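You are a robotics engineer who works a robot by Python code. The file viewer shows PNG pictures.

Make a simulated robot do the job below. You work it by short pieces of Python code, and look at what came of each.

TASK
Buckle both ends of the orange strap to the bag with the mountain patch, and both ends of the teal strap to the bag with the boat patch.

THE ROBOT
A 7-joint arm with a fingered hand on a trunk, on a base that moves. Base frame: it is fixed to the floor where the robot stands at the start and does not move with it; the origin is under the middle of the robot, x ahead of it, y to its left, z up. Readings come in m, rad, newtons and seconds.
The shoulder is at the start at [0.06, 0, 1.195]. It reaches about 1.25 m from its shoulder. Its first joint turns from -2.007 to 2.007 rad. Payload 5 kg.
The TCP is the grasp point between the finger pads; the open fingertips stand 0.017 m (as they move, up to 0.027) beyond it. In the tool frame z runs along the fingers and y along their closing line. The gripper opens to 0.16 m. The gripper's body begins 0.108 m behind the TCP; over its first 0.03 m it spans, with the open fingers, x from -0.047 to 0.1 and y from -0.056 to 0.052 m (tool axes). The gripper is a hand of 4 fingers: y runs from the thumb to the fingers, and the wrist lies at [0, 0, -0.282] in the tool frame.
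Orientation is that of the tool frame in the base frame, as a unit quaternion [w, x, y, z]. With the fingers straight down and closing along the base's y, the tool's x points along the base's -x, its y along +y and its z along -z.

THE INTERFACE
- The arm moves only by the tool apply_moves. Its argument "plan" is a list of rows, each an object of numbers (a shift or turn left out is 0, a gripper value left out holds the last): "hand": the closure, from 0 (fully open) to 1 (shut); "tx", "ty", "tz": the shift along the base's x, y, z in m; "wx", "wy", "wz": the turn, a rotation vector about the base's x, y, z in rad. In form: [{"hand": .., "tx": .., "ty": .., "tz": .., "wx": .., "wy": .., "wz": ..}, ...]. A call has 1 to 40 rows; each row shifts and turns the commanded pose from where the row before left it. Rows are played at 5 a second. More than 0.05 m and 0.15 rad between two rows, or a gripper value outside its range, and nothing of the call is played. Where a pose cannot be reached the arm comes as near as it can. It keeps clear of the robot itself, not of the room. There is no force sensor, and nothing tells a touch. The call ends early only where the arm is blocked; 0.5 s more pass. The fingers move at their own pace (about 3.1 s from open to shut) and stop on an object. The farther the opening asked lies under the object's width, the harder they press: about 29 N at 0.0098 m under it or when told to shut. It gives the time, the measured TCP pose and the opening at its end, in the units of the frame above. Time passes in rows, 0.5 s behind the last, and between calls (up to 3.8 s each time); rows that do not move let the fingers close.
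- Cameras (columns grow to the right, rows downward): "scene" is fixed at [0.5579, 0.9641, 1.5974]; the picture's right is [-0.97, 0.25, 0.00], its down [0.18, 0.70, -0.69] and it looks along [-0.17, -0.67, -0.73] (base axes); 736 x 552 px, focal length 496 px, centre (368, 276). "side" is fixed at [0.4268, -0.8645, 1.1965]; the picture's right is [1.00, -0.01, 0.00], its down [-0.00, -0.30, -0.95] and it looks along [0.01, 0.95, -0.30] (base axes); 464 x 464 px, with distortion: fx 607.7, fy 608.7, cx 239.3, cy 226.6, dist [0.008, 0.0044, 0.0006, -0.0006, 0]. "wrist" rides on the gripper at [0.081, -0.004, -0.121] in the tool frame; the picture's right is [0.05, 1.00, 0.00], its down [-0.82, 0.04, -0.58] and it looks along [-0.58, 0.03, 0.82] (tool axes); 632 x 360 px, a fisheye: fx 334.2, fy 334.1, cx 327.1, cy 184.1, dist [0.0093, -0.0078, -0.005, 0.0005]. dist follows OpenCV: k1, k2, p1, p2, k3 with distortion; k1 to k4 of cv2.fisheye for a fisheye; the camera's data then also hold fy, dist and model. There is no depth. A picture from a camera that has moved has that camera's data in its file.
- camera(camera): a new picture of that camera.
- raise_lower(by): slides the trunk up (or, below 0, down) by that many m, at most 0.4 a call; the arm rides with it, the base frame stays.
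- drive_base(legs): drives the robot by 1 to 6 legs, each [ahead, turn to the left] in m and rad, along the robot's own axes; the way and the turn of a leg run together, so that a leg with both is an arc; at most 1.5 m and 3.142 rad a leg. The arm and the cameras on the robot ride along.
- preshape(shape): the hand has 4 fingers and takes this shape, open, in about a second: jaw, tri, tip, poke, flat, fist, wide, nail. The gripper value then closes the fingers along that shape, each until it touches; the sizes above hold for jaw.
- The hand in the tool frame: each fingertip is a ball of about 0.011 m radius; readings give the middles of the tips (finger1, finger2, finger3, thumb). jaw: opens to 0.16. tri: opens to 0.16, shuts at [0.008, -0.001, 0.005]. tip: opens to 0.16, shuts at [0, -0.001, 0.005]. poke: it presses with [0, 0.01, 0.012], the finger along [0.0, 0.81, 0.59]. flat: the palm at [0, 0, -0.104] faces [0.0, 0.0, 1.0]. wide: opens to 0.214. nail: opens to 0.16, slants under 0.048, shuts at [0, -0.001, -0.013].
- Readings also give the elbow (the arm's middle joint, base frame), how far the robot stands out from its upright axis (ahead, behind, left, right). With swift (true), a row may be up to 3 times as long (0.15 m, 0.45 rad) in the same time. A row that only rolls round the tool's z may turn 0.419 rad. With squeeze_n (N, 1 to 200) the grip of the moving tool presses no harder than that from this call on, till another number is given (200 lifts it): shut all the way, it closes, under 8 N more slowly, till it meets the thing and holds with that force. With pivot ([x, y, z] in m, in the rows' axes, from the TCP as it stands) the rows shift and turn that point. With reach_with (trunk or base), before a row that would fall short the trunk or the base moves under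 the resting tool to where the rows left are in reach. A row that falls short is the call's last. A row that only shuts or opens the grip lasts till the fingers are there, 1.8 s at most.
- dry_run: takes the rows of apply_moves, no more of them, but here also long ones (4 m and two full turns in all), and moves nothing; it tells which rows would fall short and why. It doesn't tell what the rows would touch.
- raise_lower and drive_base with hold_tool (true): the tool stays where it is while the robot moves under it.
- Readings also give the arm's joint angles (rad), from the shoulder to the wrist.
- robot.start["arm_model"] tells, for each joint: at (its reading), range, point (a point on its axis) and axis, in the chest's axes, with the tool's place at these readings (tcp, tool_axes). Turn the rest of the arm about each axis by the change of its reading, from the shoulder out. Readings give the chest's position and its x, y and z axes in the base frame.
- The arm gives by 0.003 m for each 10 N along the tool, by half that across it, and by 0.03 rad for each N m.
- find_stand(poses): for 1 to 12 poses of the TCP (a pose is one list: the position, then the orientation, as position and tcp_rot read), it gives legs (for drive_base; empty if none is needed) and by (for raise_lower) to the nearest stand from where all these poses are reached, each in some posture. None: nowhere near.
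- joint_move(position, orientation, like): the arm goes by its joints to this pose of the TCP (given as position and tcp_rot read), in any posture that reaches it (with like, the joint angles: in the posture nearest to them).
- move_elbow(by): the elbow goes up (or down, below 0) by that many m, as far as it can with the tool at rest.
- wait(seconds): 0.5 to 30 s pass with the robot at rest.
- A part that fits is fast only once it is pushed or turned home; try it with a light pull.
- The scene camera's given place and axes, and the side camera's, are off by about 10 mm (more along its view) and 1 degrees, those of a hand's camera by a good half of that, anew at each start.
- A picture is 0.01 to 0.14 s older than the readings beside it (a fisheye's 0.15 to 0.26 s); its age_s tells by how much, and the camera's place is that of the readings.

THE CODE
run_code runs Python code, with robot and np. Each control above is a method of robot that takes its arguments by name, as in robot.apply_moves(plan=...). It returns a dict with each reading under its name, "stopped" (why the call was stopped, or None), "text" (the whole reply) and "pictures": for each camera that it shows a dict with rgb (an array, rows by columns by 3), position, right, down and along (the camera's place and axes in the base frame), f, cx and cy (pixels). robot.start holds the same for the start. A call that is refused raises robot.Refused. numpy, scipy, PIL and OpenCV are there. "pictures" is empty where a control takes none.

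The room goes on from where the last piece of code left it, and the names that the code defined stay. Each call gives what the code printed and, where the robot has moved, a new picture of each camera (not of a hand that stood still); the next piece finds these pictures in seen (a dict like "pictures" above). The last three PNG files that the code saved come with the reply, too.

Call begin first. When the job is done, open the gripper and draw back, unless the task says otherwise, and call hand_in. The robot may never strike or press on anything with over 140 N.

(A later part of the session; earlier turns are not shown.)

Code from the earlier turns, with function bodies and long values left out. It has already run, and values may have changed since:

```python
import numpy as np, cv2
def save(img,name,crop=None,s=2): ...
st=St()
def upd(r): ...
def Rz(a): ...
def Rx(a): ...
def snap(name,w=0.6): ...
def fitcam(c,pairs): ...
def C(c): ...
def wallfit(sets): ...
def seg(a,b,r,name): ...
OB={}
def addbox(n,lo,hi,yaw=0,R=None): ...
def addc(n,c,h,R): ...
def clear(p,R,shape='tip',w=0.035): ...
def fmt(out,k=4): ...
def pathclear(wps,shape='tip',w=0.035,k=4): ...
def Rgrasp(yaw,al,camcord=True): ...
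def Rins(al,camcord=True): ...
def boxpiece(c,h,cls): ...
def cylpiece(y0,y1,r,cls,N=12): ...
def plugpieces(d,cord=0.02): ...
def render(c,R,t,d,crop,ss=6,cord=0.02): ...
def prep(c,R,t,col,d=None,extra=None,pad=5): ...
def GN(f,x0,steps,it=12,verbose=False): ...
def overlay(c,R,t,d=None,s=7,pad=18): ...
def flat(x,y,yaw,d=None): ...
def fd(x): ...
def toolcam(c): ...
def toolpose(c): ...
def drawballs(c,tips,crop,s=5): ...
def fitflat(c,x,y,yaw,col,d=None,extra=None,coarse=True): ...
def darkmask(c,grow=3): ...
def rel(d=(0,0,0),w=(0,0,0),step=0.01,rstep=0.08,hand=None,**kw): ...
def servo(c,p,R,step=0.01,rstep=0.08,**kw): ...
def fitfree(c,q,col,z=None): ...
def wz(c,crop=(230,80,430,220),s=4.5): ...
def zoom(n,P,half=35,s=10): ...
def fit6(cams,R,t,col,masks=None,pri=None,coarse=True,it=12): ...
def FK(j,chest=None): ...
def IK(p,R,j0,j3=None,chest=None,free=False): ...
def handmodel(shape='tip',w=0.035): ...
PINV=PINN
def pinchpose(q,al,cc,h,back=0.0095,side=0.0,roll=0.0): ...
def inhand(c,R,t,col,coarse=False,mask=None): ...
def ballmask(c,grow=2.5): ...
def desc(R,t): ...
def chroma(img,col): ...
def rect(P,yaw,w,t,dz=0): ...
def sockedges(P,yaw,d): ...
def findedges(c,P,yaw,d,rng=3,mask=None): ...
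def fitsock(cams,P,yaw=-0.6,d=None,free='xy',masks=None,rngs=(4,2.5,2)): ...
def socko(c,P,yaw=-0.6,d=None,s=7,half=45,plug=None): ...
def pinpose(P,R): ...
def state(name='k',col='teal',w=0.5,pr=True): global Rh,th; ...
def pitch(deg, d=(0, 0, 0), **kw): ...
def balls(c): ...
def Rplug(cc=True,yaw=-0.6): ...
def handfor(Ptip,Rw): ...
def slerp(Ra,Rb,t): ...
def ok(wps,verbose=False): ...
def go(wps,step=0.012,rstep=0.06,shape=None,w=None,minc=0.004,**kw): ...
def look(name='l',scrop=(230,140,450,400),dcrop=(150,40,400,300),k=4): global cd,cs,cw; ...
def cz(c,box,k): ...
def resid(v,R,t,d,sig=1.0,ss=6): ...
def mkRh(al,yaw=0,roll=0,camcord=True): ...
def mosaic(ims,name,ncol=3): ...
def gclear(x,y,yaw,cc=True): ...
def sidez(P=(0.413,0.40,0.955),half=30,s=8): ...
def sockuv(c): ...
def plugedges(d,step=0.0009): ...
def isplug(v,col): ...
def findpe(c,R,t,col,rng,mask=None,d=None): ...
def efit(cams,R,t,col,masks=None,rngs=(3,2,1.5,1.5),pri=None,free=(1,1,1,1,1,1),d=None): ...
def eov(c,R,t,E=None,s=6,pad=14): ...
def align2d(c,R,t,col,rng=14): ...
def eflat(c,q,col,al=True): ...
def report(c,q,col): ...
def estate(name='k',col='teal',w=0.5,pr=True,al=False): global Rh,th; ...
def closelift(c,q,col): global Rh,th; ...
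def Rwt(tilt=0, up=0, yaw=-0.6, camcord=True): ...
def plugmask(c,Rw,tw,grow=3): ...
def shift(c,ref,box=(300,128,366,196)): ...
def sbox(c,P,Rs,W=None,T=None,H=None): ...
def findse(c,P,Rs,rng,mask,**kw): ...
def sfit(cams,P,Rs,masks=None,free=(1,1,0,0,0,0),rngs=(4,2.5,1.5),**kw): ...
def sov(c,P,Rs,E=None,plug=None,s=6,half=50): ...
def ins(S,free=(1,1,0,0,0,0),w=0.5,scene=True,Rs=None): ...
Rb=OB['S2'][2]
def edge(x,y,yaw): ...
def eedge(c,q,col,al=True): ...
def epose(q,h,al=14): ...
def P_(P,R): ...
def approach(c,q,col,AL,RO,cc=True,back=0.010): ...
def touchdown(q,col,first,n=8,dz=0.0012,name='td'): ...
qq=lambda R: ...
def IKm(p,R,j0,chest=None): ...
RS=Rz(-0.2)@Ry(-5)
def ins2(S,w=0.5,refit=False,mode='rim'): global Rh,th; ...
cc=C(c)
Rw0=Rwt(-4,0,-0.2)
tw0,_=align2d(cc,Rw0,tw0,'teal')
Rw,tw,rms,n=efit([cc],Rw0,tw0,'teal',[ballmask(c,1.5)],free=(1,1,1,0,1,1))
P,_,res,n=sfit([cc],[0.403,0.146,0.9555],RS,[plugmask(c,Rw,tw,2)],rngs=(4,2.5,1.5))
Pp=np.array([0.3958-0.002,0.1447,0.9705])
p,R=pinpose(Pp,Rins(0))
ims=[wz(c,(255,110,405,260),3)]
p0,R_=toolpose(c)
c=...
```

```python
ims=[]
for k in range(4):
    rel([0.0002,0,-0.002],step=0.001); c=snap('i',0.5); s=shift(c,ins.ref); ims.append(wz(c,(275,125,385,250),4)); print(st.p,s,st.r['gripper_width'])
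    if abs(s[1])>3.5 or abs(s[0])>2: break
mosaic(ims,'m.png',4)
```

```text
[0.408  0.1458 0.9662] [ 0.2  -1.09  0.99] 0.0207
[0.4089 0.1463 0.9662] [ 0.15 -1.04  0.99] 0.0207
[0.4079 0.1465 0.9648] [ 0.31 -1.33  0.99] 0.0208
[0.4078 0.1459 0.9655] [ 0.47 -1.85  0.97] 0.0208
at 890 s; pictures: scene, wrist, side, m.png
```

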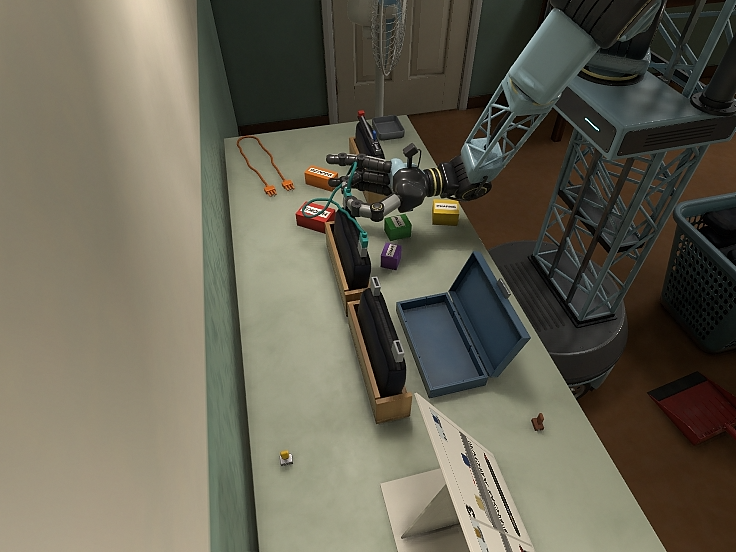

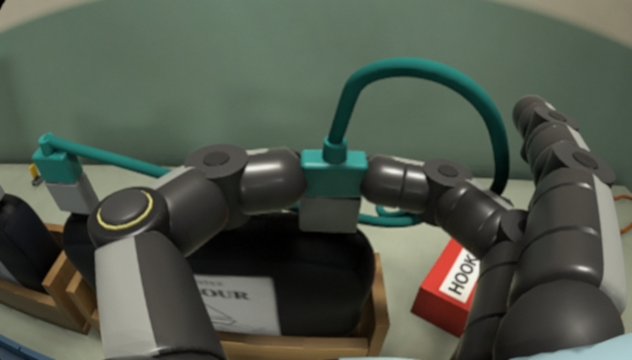

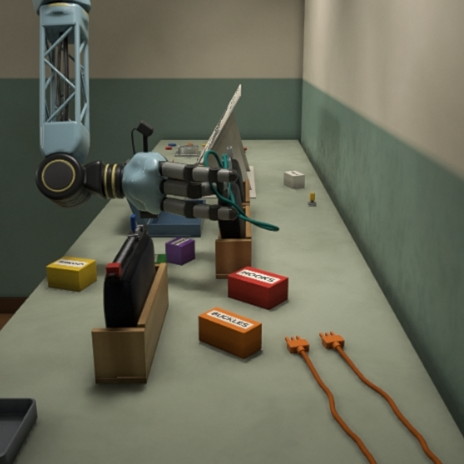

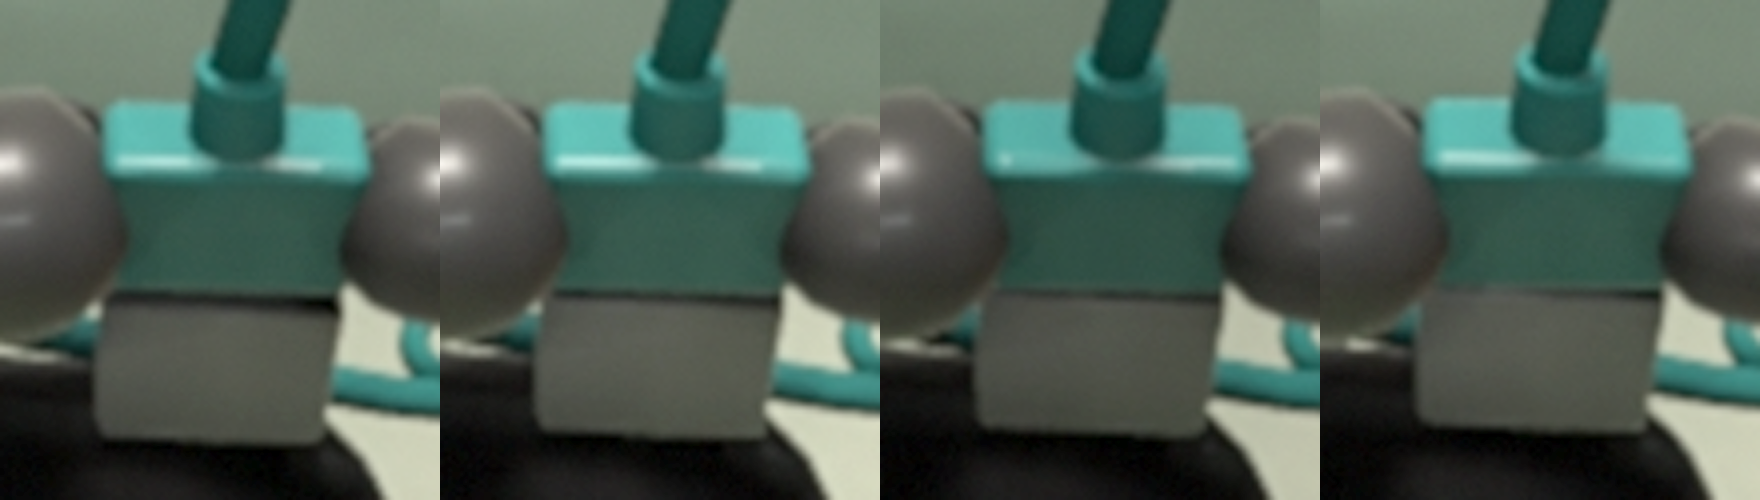

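```python
ims=[]
rel([0.0001,0,-0.0015],step=0.001); c=snap('i',0.5); s=shift(c,ins.ref); ims.append(wz(c,(275,125,385,250),4)); print(st.p,s,st.r['gripper_width'])
for dz in (0.008,0.003,0.003):
    rel([-0.0003,0,dz],step=0.0015); c=snap('i',0.5); ims+=[wz(c,(275,125,385,250),4)]; print(st.p,shift(c,ins.ref))
mosaic(ims,'m.png',4)
```

```text
[0.4081 0.1453 0.9636] [ 0.81 -4.    0.98] 0.0208
[0.4085 0.1473 0.9657] [ 0.45 -2.24  0.98]
[0.4101 0.1464 0.9669] [ 0.2  -1.8   0.98]
[0.41   0.1452 0.9691] [ 0.12 -1.82  0.98]
at 896 s; pictures: scene, wrist, side, m.png
```

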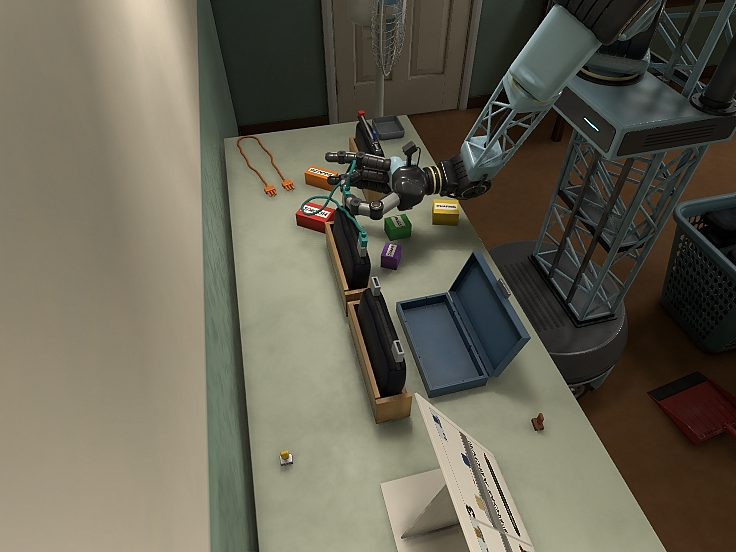

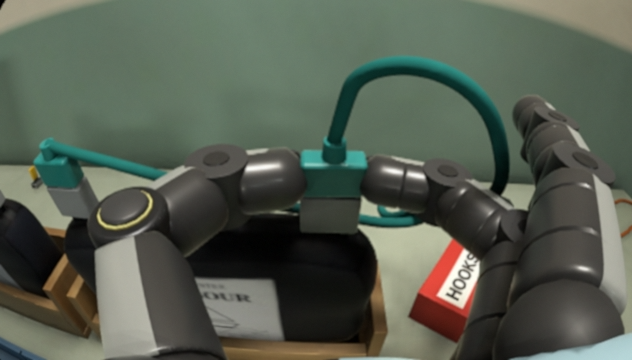

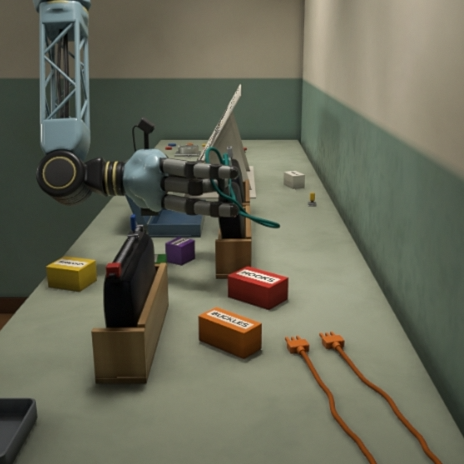

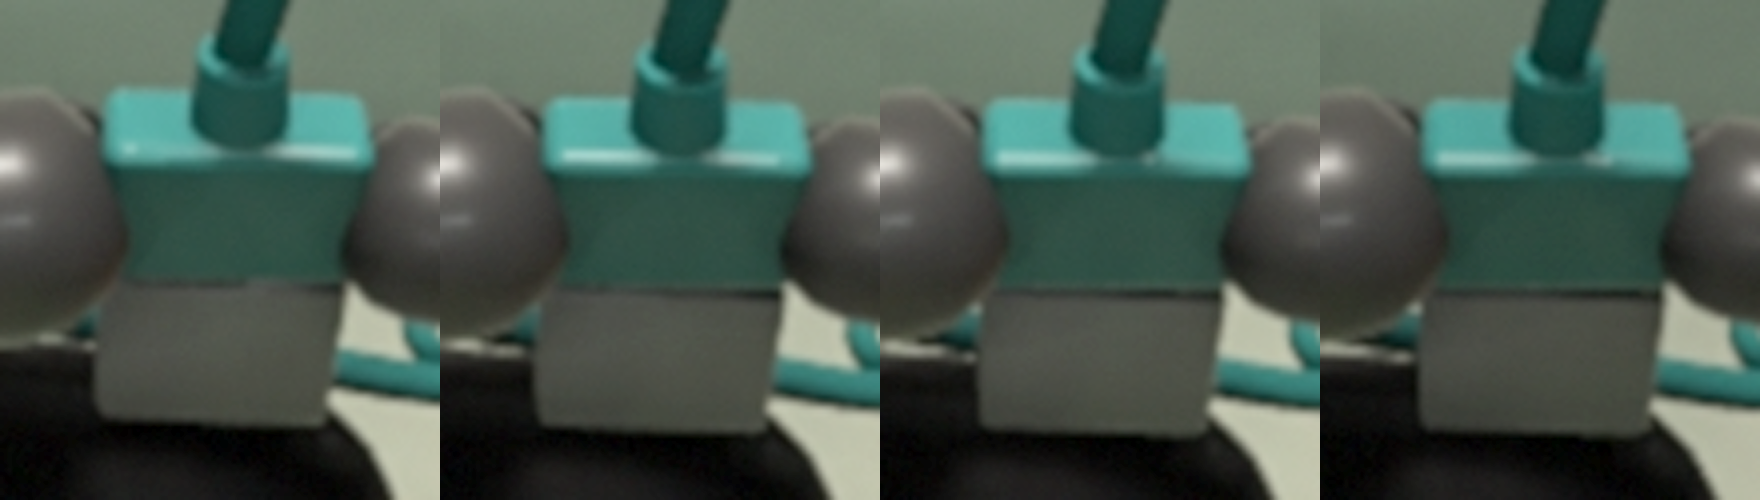

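```python
rel([0,0,-0.003],step=0.001)
rel([0.013,0,0.0012],step=0.002); rel([0,0,-0.001]); c=snap('i',0.5); print(st.p,shift(c,ins.ref))
upd(robot.apply_moves(plan=[{'hand':0.74},{}]))
rel([-0.03,0,0.004],step=0.006)
c=snap('r',0.8); print(st.p)
look(scrop=(260,130,450,380),k=4,dcrop=(150,90,330,290)); save(c,'w.png',crop=(0,20,632,300),s=3)
```

```text
[0.4213 0.1466 0.9668] [ 0.19 -2.24  0.98]
[0.3924 0.1465 0.9706]
at 905 s; pictures: scene, wrist, side, l.png, w.png
```

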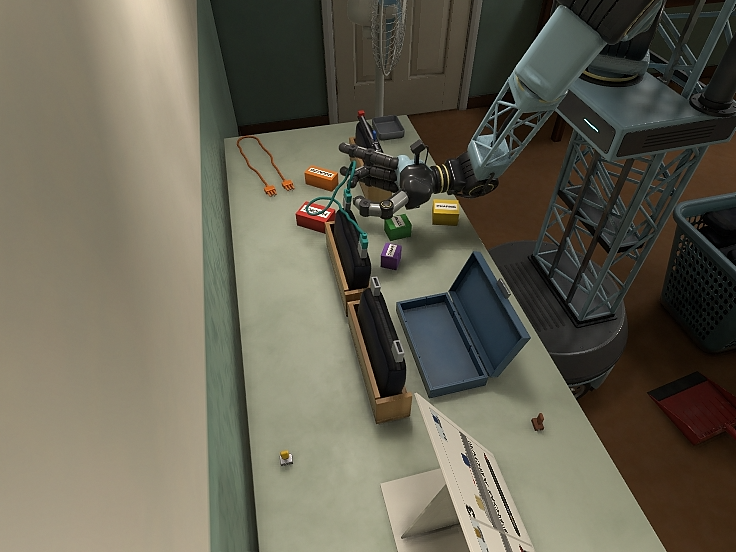

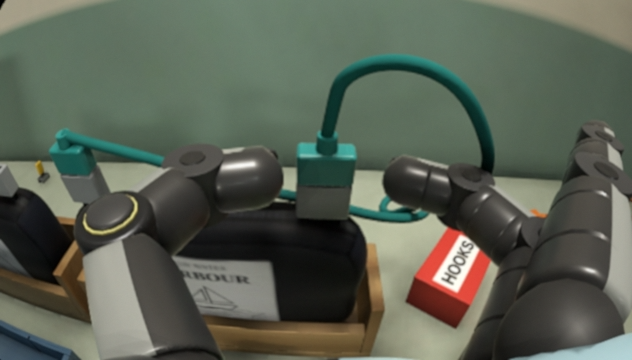

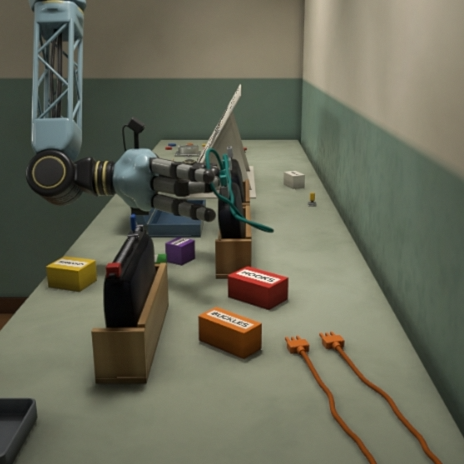

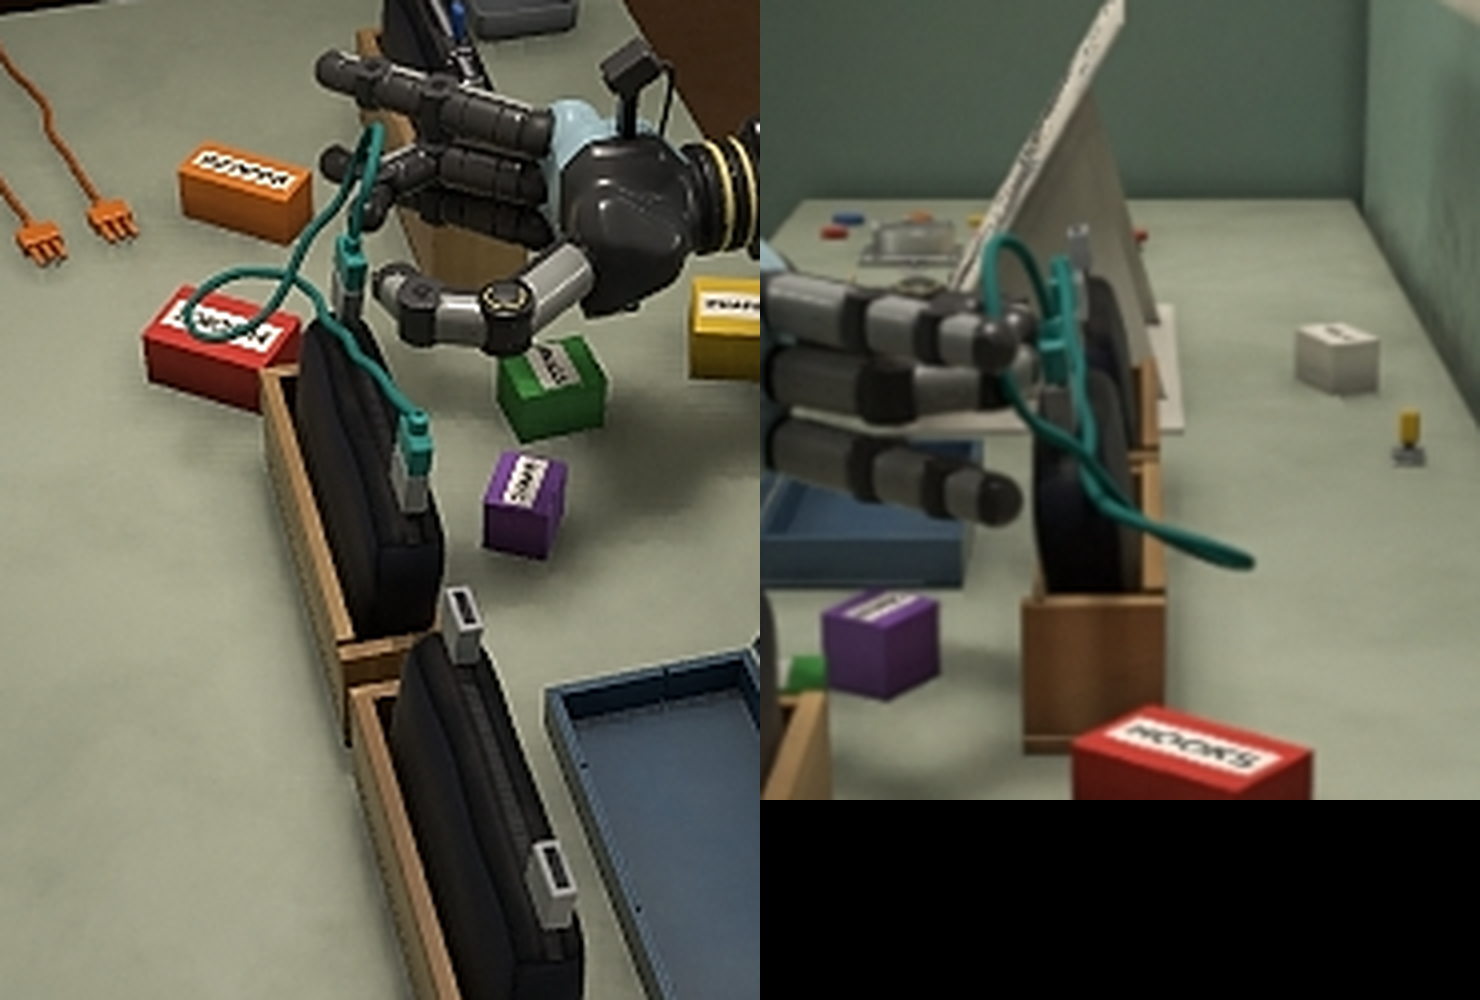

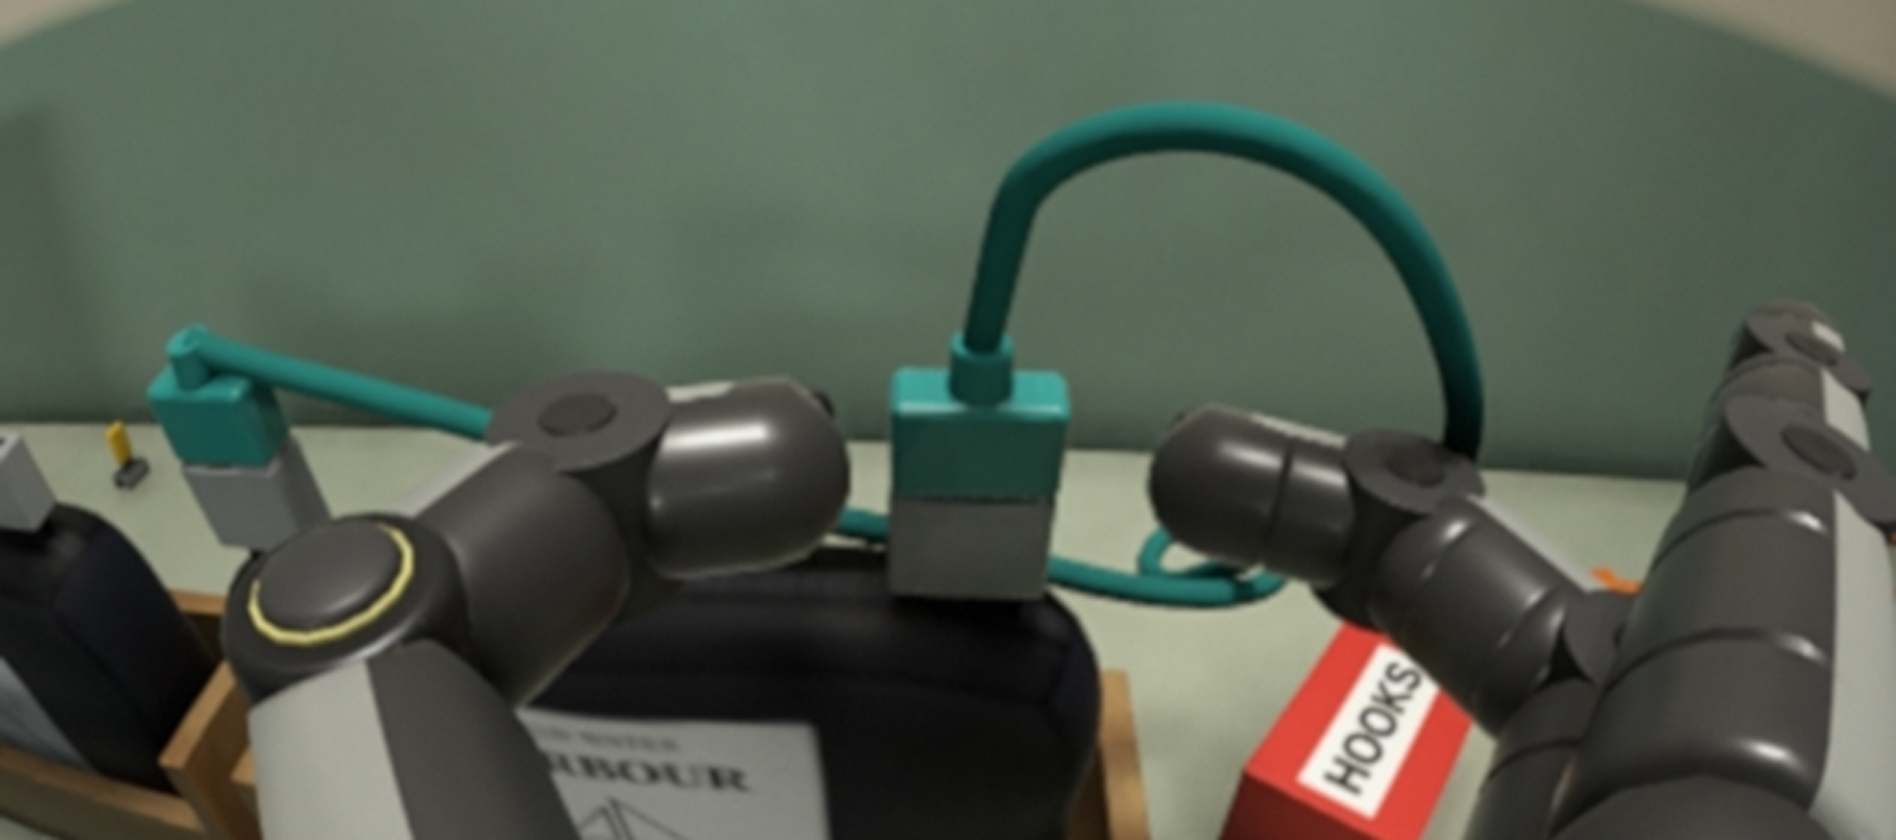

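```python
R=st.R.copy(); p=st.p.copy()
wps=[(p+[-0.04,0,0.005],Rins(8)),(p+[-0.045,0,0.07],Rins(15)),(p+[-0.03,0,0.15],Rins(25))]
print(ok(wps,True)); pathclear(wps,'nail',0.04); go(wps,step=0.012)
c=snap('r',0.8); print(st.p,st.r['joint angles'])
look(scrop=(220,110,450,400),k=4,dcrop=(170,110,400,400))
```

```text
every row is in reach
True
 leg 0 S1 0.013(fingertip), bagB 0.030(thumbtip), bag3 0.039(sparetip), S2 0.059(thumb)
 leg 1 bag3 0.038(sparetip), S1 0.046(fingertip), bagB 0.057(fingertip), stand3 0.072(sparetip)
 leg 2 bag3 0.060(sparetip), S1 0.092(fingertip), S2 0.098(thumb), bagB 0.114(fingertip)
[0.3616 0.1471 1.1215] [-0.96, 0.372, -0.63, 2.48, -2.777, 0.724, -1.489]
at 909 s; pictures: scene, wrist, side, l.png
```

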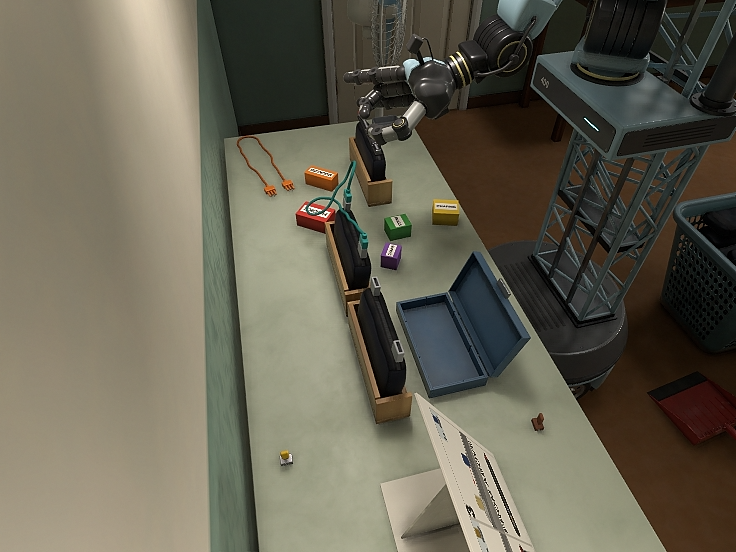

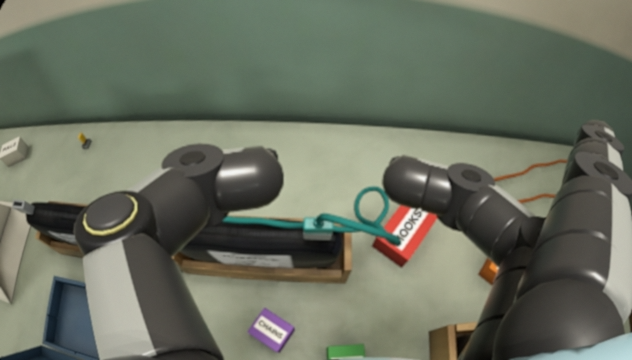

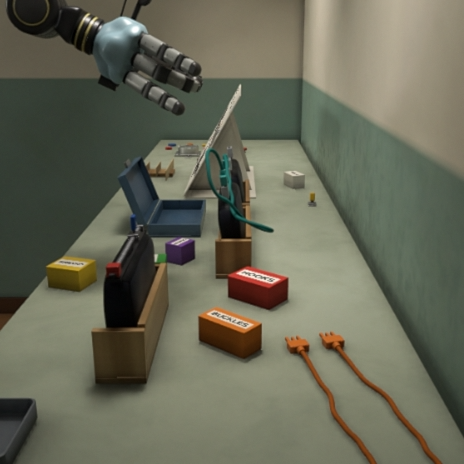

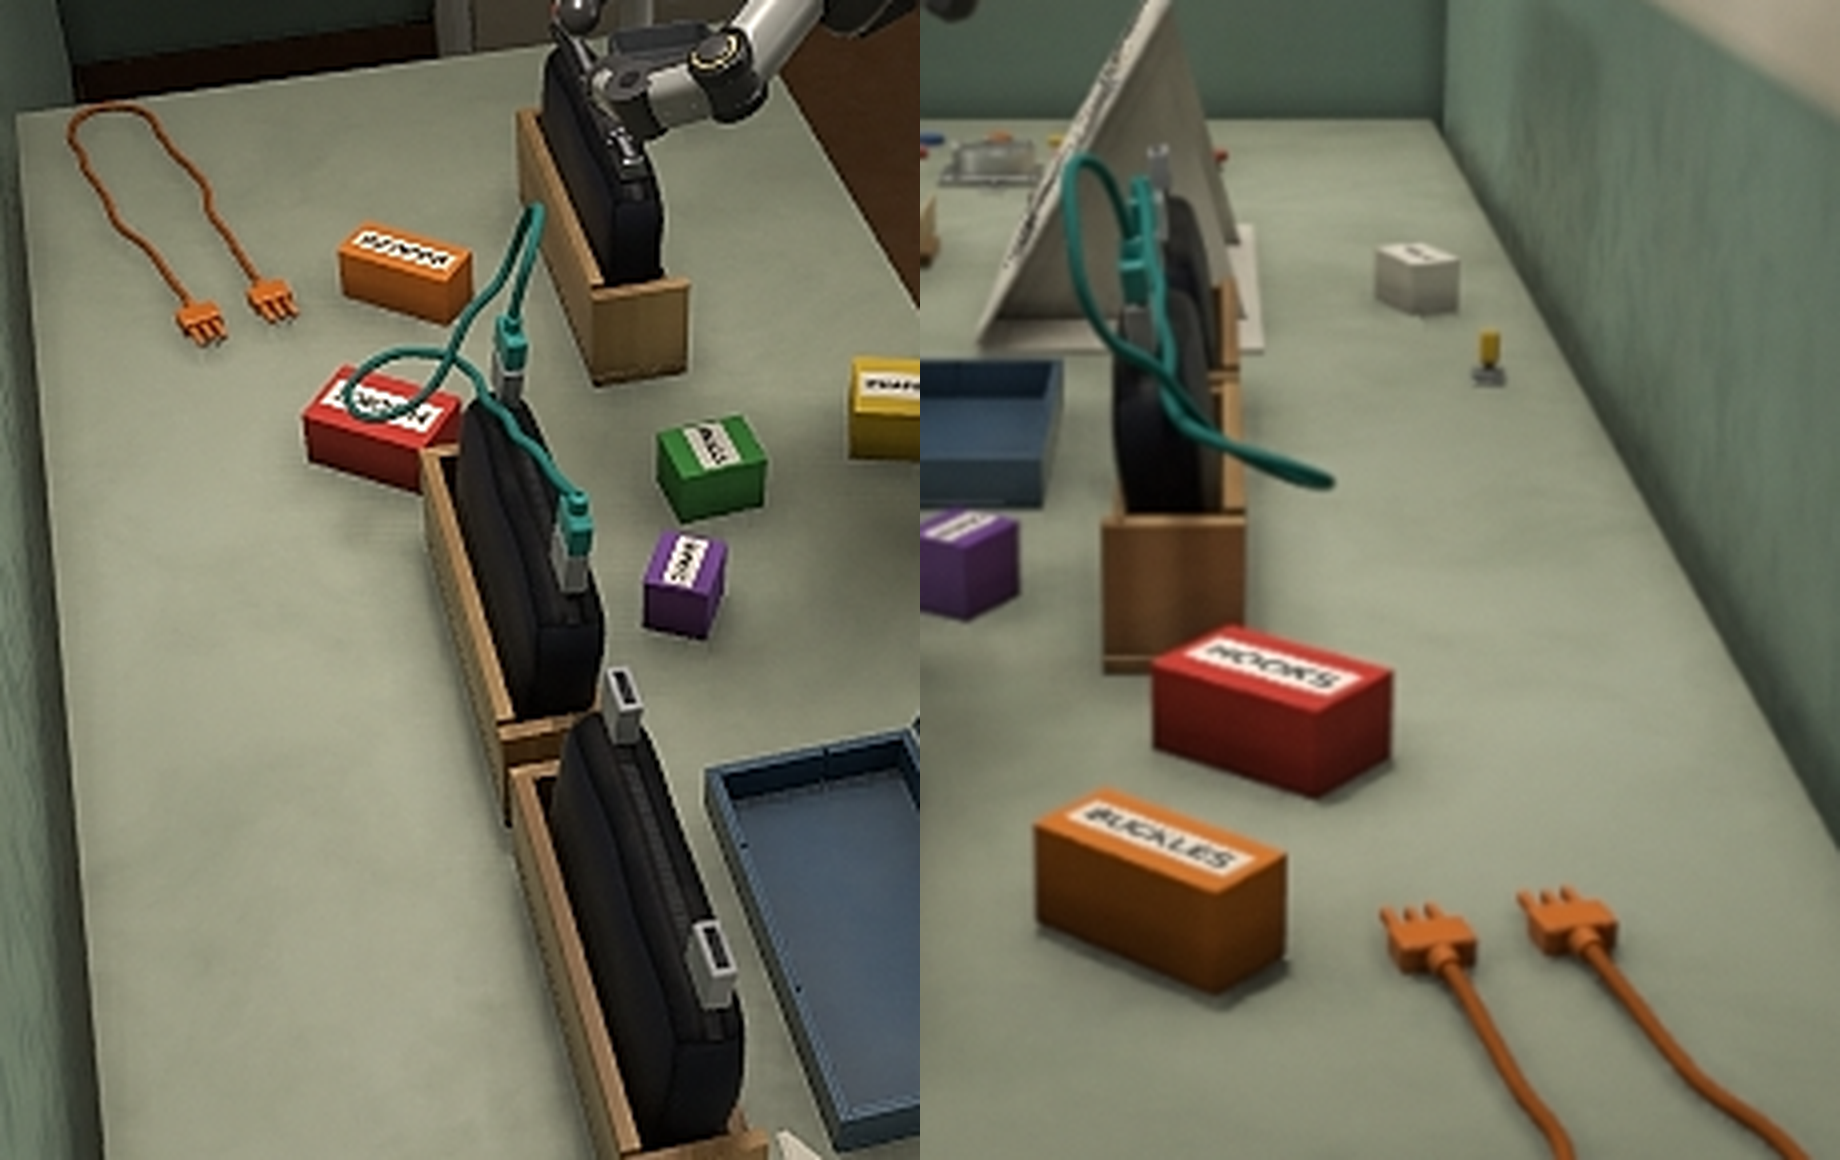

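```python
OB['S1']=(np.array([0.397,0.1466,0.958]),np.array([0.008,0.0132,0.028]),Rb); OB['bagB']=(np.array([0.406,0.2185,0.865]),np.array([0.024,0.1035,0.065]),Rb)
OB['arch']=(np.array([0.385,0.10,0.97]),np.array([0.02,0.05,0.05]),np.eye(3)); OB['curl']=(np.array([0.445,0.08,0.905]),np.array([0.045,0.04,0.025]),np.eye(3))
wps=[(np.array([0.47,0.08,1.15]),Rz(-50)@Rins(55)),(np.array([0.52,-0.02,1.12]),Rgrasp(95,2)),(np.array([0.53,-0.08,1.06]),Rgrasp(0,2)),(np.array([0.545,-0.125,0.90]),Rgrasp(-10,0)@Rx(-5))]
print(ok(wps,True)); pathclear(wps,'nail',0.04); go(wps,step=0.02,rstep=0.1)
upd(robot.apply_moves(plan=[{'hand':0.6},{}]))
c=snap('o',0.8); save(c,'w.png',s=3); print(st.r['joint angles'])
COL='orange'
qO1,rms,n=eflat(c,(0.546,-0.130,102),'orange'); print(qO1,rms,n); i1=eov(C(c),*flat(*qO1),efit.E[0])
qO2,rms,n=eflat(c,(0.498,-0.141,103),'orange'); print(qO2,rms,n); mosaic([i1,eov(C(c),*flat(*qO2),efit.E[0])],'m.png')
```

```text
every row is in reach
True
 leg 0 arch 0.079(sparetip), S1 0.135(fingertip), bag3 0.139(sparetip), wall 0.149(thumb)
 leg 1 wall 0.061(thumb), arch 0.109(sparetip), bag3 0.178(sparetip), S1 0.179(fingertip)
 leg 2 wall 0.061(thumb), arch 0.071(sparetip), curl 0.132(sparetip), S1 0.136(sparetip)
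 leg 3 curl 0.044(sparetip), wall 0.059(palm), hooks 0.087(sparetip), arch 0.094(sparetip)
[-0.417, 1.403, -1.309, 1.318, -1.73, -1.419, 0.883]
[  0.547   -0.1283 103.1116] 0.35558851345209846 165
[  0.4981  -0.14   103.7306] 0.325901374772175 183
at 922 s; pictures: scene, wrist, side, w.png, m.png
```

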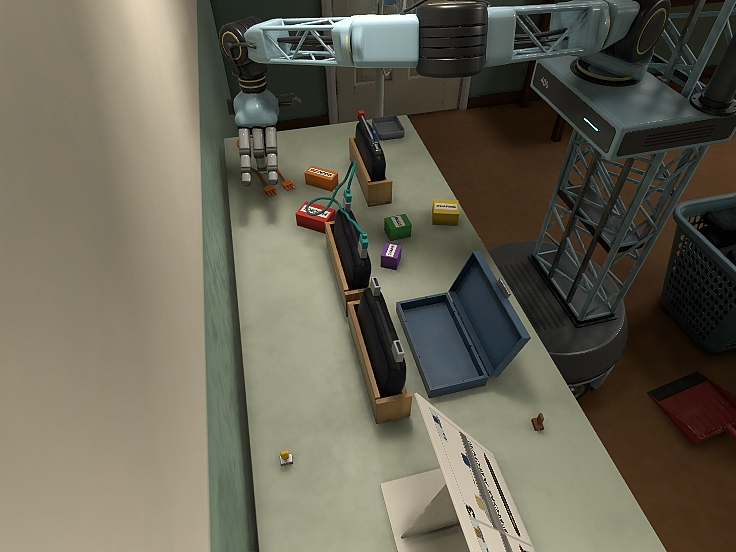

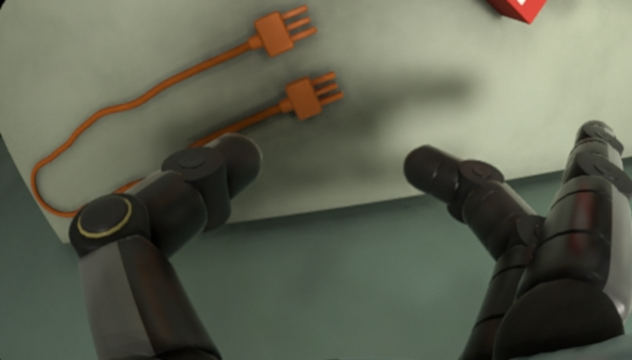

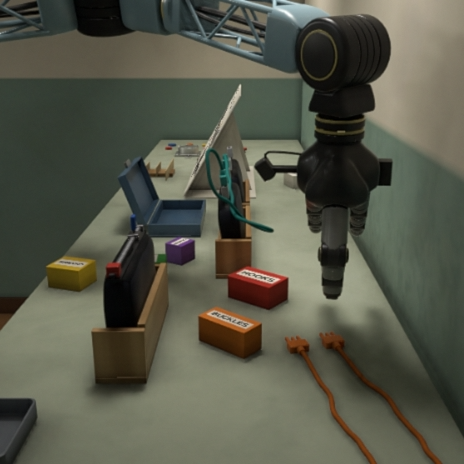

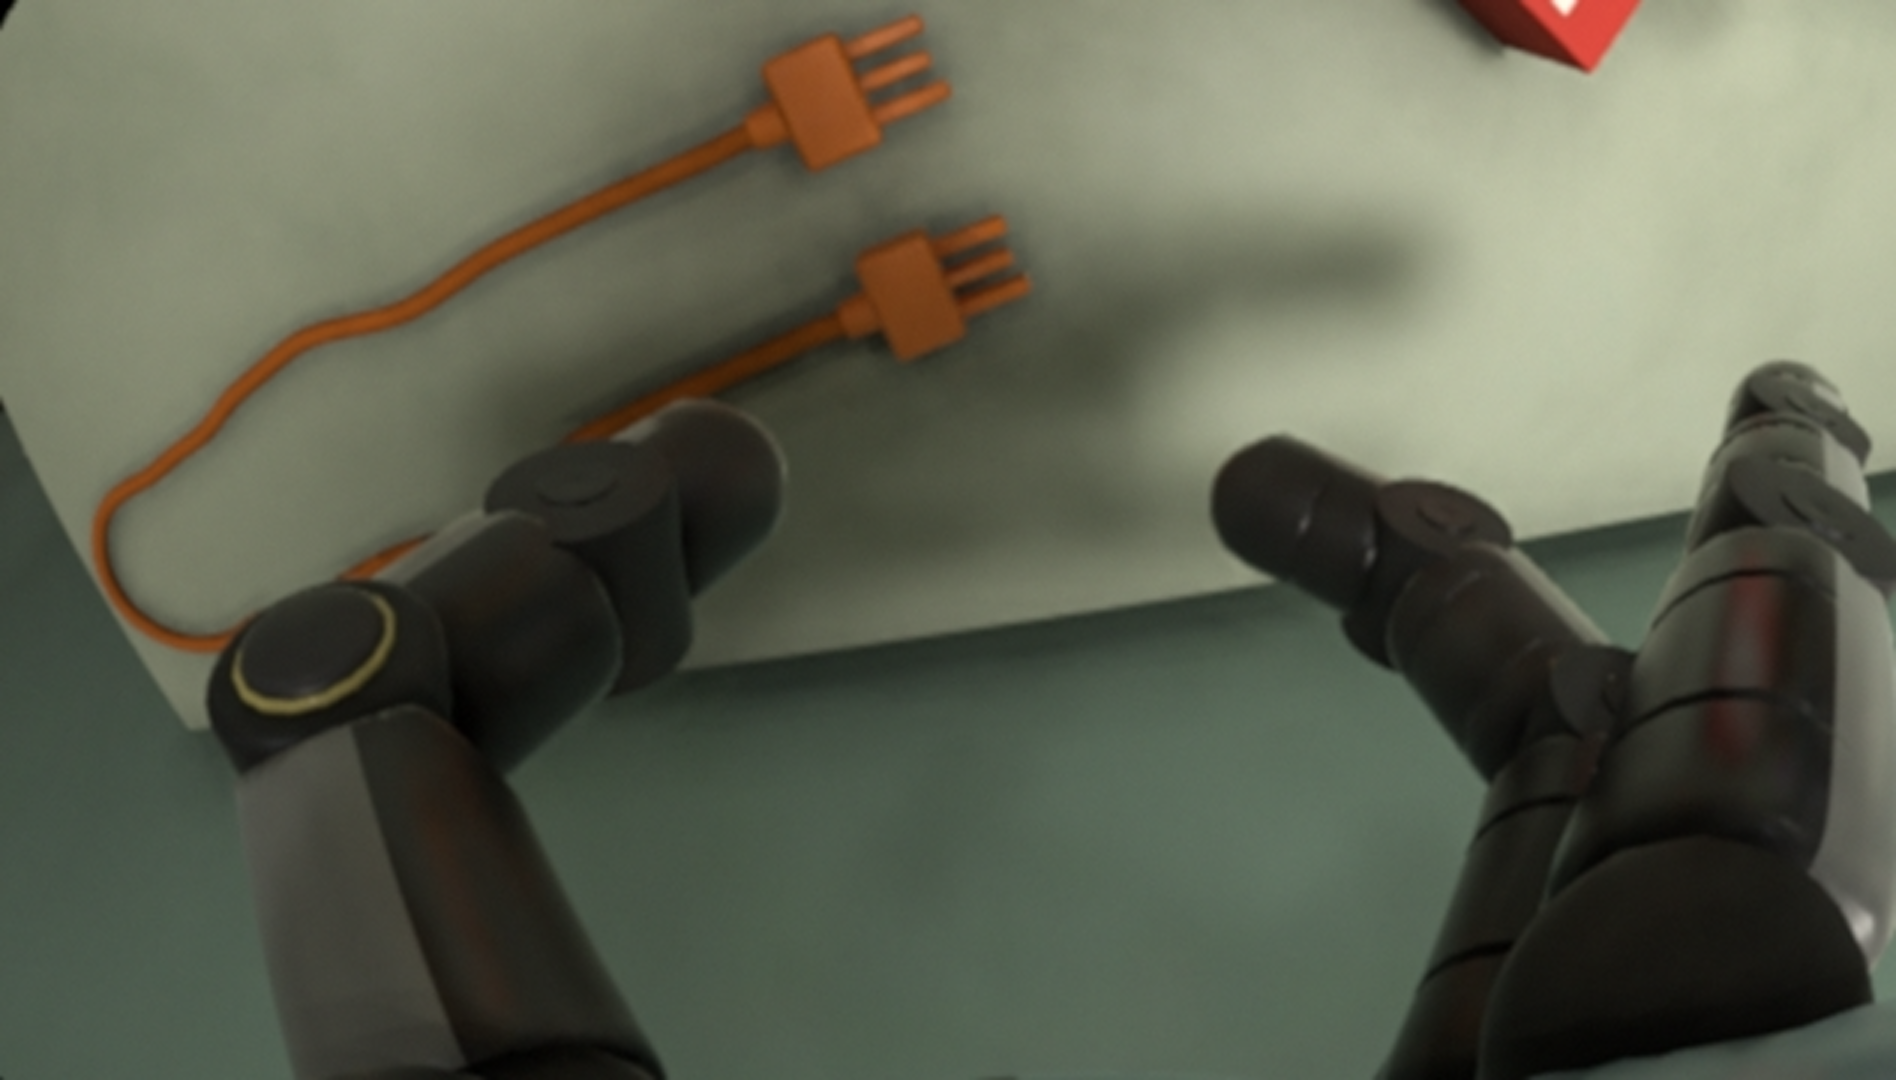

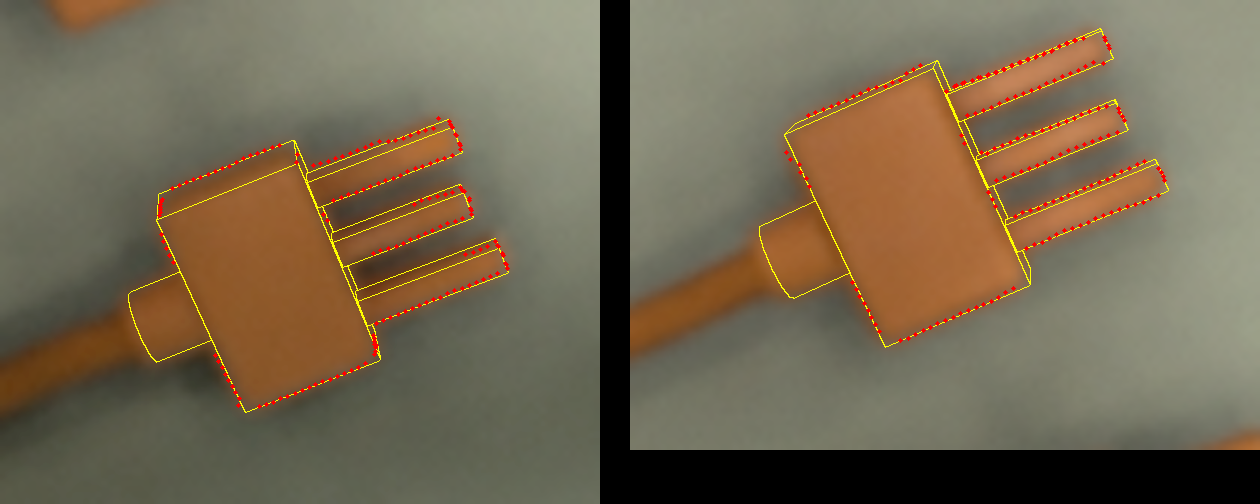

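```python
r=robot.move_elbow(by=0.15); c=snap('o',0.5); print(st.r['elbow'],st.r['joint angles'],st.r['fingertips'])
qO1,rms,n=eflat(c,qO1,'orange'); print(qO1)
tips=np.array(st.r['fingertips']); Fth=tips[3]+(PINV-np.array([0,0,-0.013]))*[1,0,1]
R=Rgrasp(-12,0)@Rx(-10); a=flat(*qO1)[0][:,1]; B0=np.array([qO1[0],qO1[1],0.8103+0.0122])-0.009*a; B1=np.array([0.513,-0.074,B0[2]])
wps=[(B0+[0,0,0.015]-R@Fth,R),(B0-R@Fth,R),(B1-R@Fth,R)]
print(ok(wps,True)); pathclear(wps,'nail',0.064)
servo(c,*wps[0],step=0.008,rstep=0.05); c=snap('o',0.5); qO1,rms,n=eflat(c,qO1,'orange'); p0,R_=toolpose(c); print(qO1,p0+R_@Fth)
B0=np.array([qO1[0],qO1[1],0.8103+0.0122])-0.009*a
servo(c,B0+[0,0,0.003]-R@Fth,R,step=0.003); c=snap('o',0.5); p0,R_=toolpose(c); print(p0+R_@Fth)
save(c,'w.png',crop=(150,60,400,260),s=5)
```

```text
[0.1946, 0.0489, 1.4115] [-0.161, 1.054, -0.623, 1.316, -2.386, -1.014, 1.11] [[0.0297, 0.1244, -0.0147], [0.0, 0.0427, 0.0005], [-0.0298, 0.1243, -0.0146], [-0.0003, -0.0452, -0.0022]]
[  0.5471  -0.1282 102.6158]
every row is in reach
True
 leg 0 table 0.038(thumb), wall 0.045(sparetip), curl 0.051(sparetip), hooks 0.061(sparetip)
 leg 1 table 0.023(thumb), wall 0.045(sparetip), hooks 0.052(sparetip), curl 0.055(sparetip)
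 leg 2 curl 0.004(spare), hooks 0.022(fingertip), table 0.023(thumb), wall 0.045(sparetip)
[  0.5484  -0.1288 103.791 ] [ 0.548  -0.137   0.8359]
[ 0.5496 -0.1387  0.8264]
at 929 s; pictures: scene, wrist, side, w.png
```

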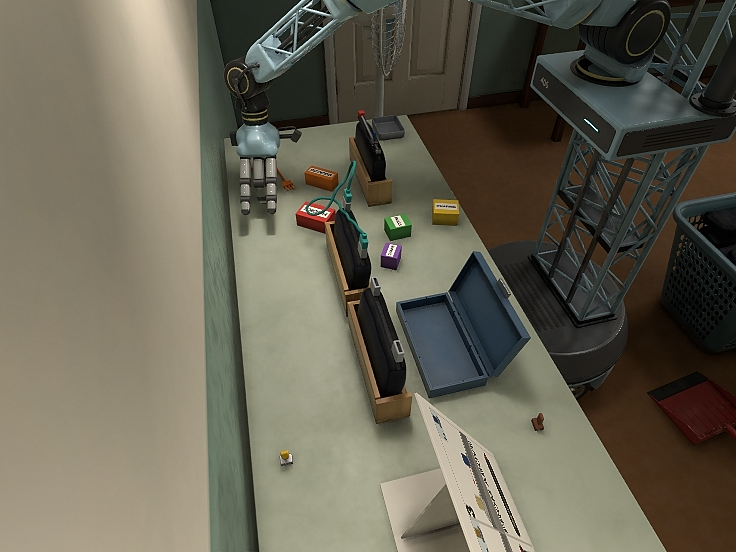

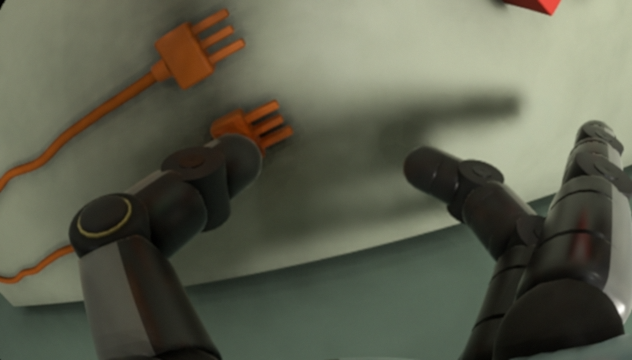

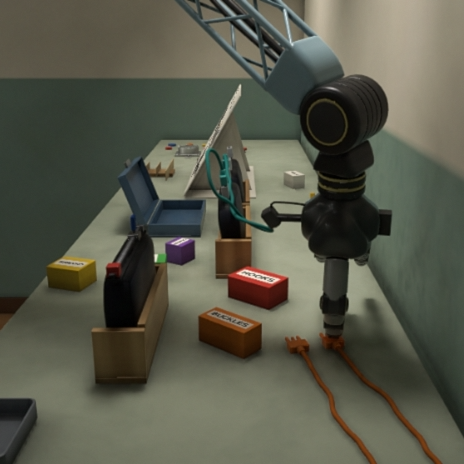

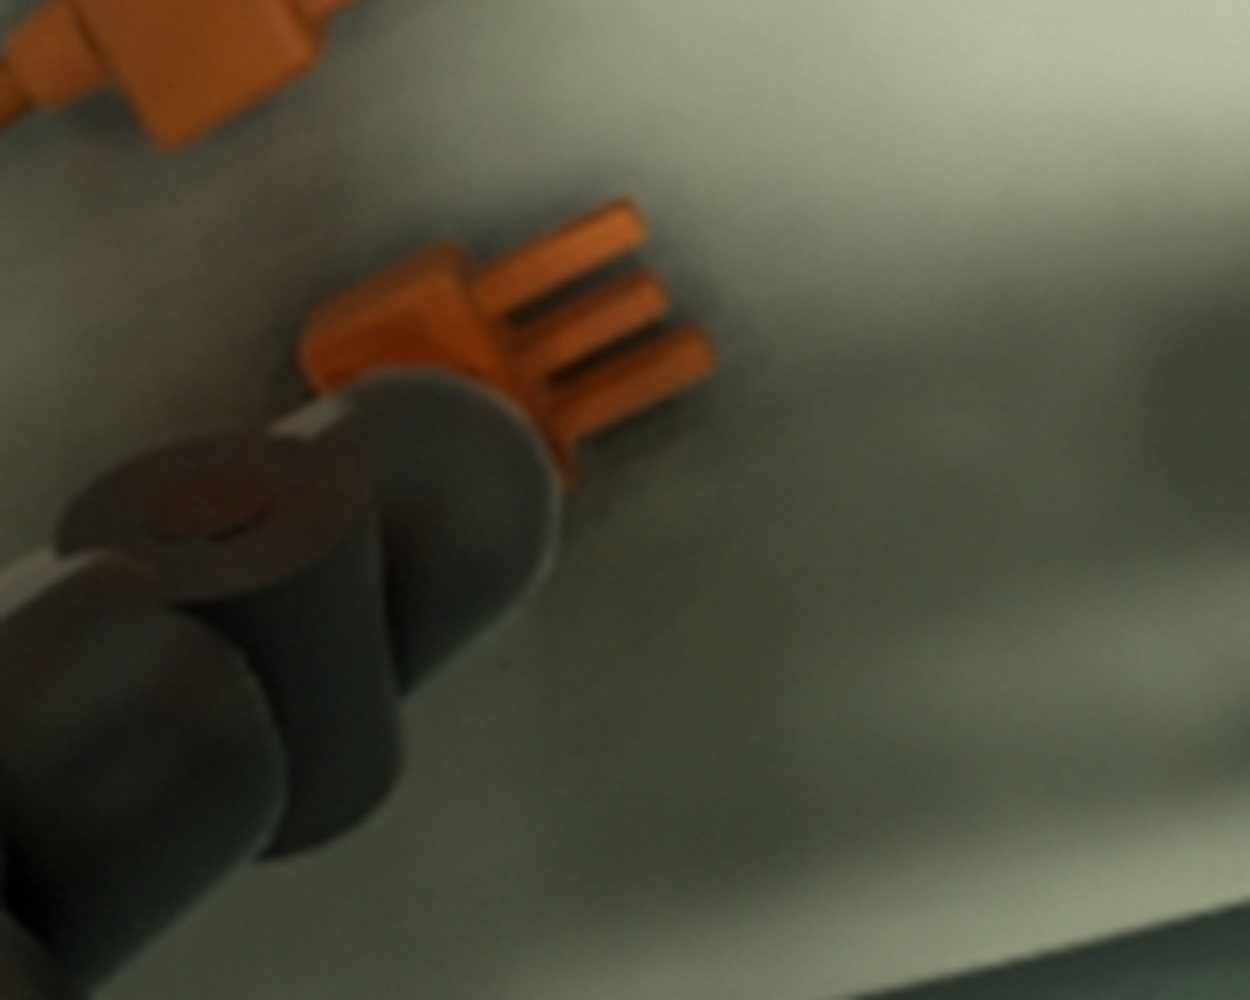

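```python
R=Rgrasp(-19,0)@Rx(-10); servo(c,B0+[0,0,0.003]-R@Fth,R,step=0.003,rstep=0.04)
def tipuv(c,box=(235,85,320,160)):
    x0,y0,x1,y1=box; f=np.clip(isplug(c['rgb'].astype(np.float32),'orange')-0.15,0,0.1)[y0:y1,x0:x1]; yy,xx=np.mgrid[y0:y1,x0:x1]; return np.array([(f*xx).sum(),(f*yy).sum()])/f.sum()
c=snap('o',0.5); ref=c; print(toolpose(c)[0]+toolpose(c)[1]@Fth)
def sh(c,ref,box): return shift(c,ref,box)
BOX=(250,92,305,150); BOX2=(150,25,250,100)
for k in range(5):
    rel((0,0,-0.0013)); c=snap('o',0.5); s=shift(c,ref,BOX); z=(toolpose(c)[0]+toolpose(c)[1]@Fth)[2]; print(s,z,st.r['fingertips'][3]); ref=c
    if z<0.8238 and abs(s[1])<0.5: break
rel((-0.003,0.006,0),step=0.002); c=snap('o',0.5); print(shift(c,ref,BOX))
save(c,'w.png',crop=(150,60,400,260),s=5)
```

```text
[ 0.5505 -0.1375  0.8265]
[ 0.57 -0.08  1.  ] 0.8264775104646888 [-0.0008, -0.0447, -0.0021]
[1.03 0.17 1.  ] 0.8249461230470593 [-0.0008, -0.0447, -0.0021]
[1.3  0.42 0.99] 0.824419620336231 [0.0008, -0.0436, -0.0028]
[ 1.96 -0.03  1.  ] 0.8243241044010239 [-0.0002, -0.0425, -0.003]
[1.01 0.26 1.  ] 0.8241160590003106 [-0.0002, -0.0425, -0.003]
[-4.12  2.    0.85]
at 937 s; pictures: scene, wrist, side, w.png
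```

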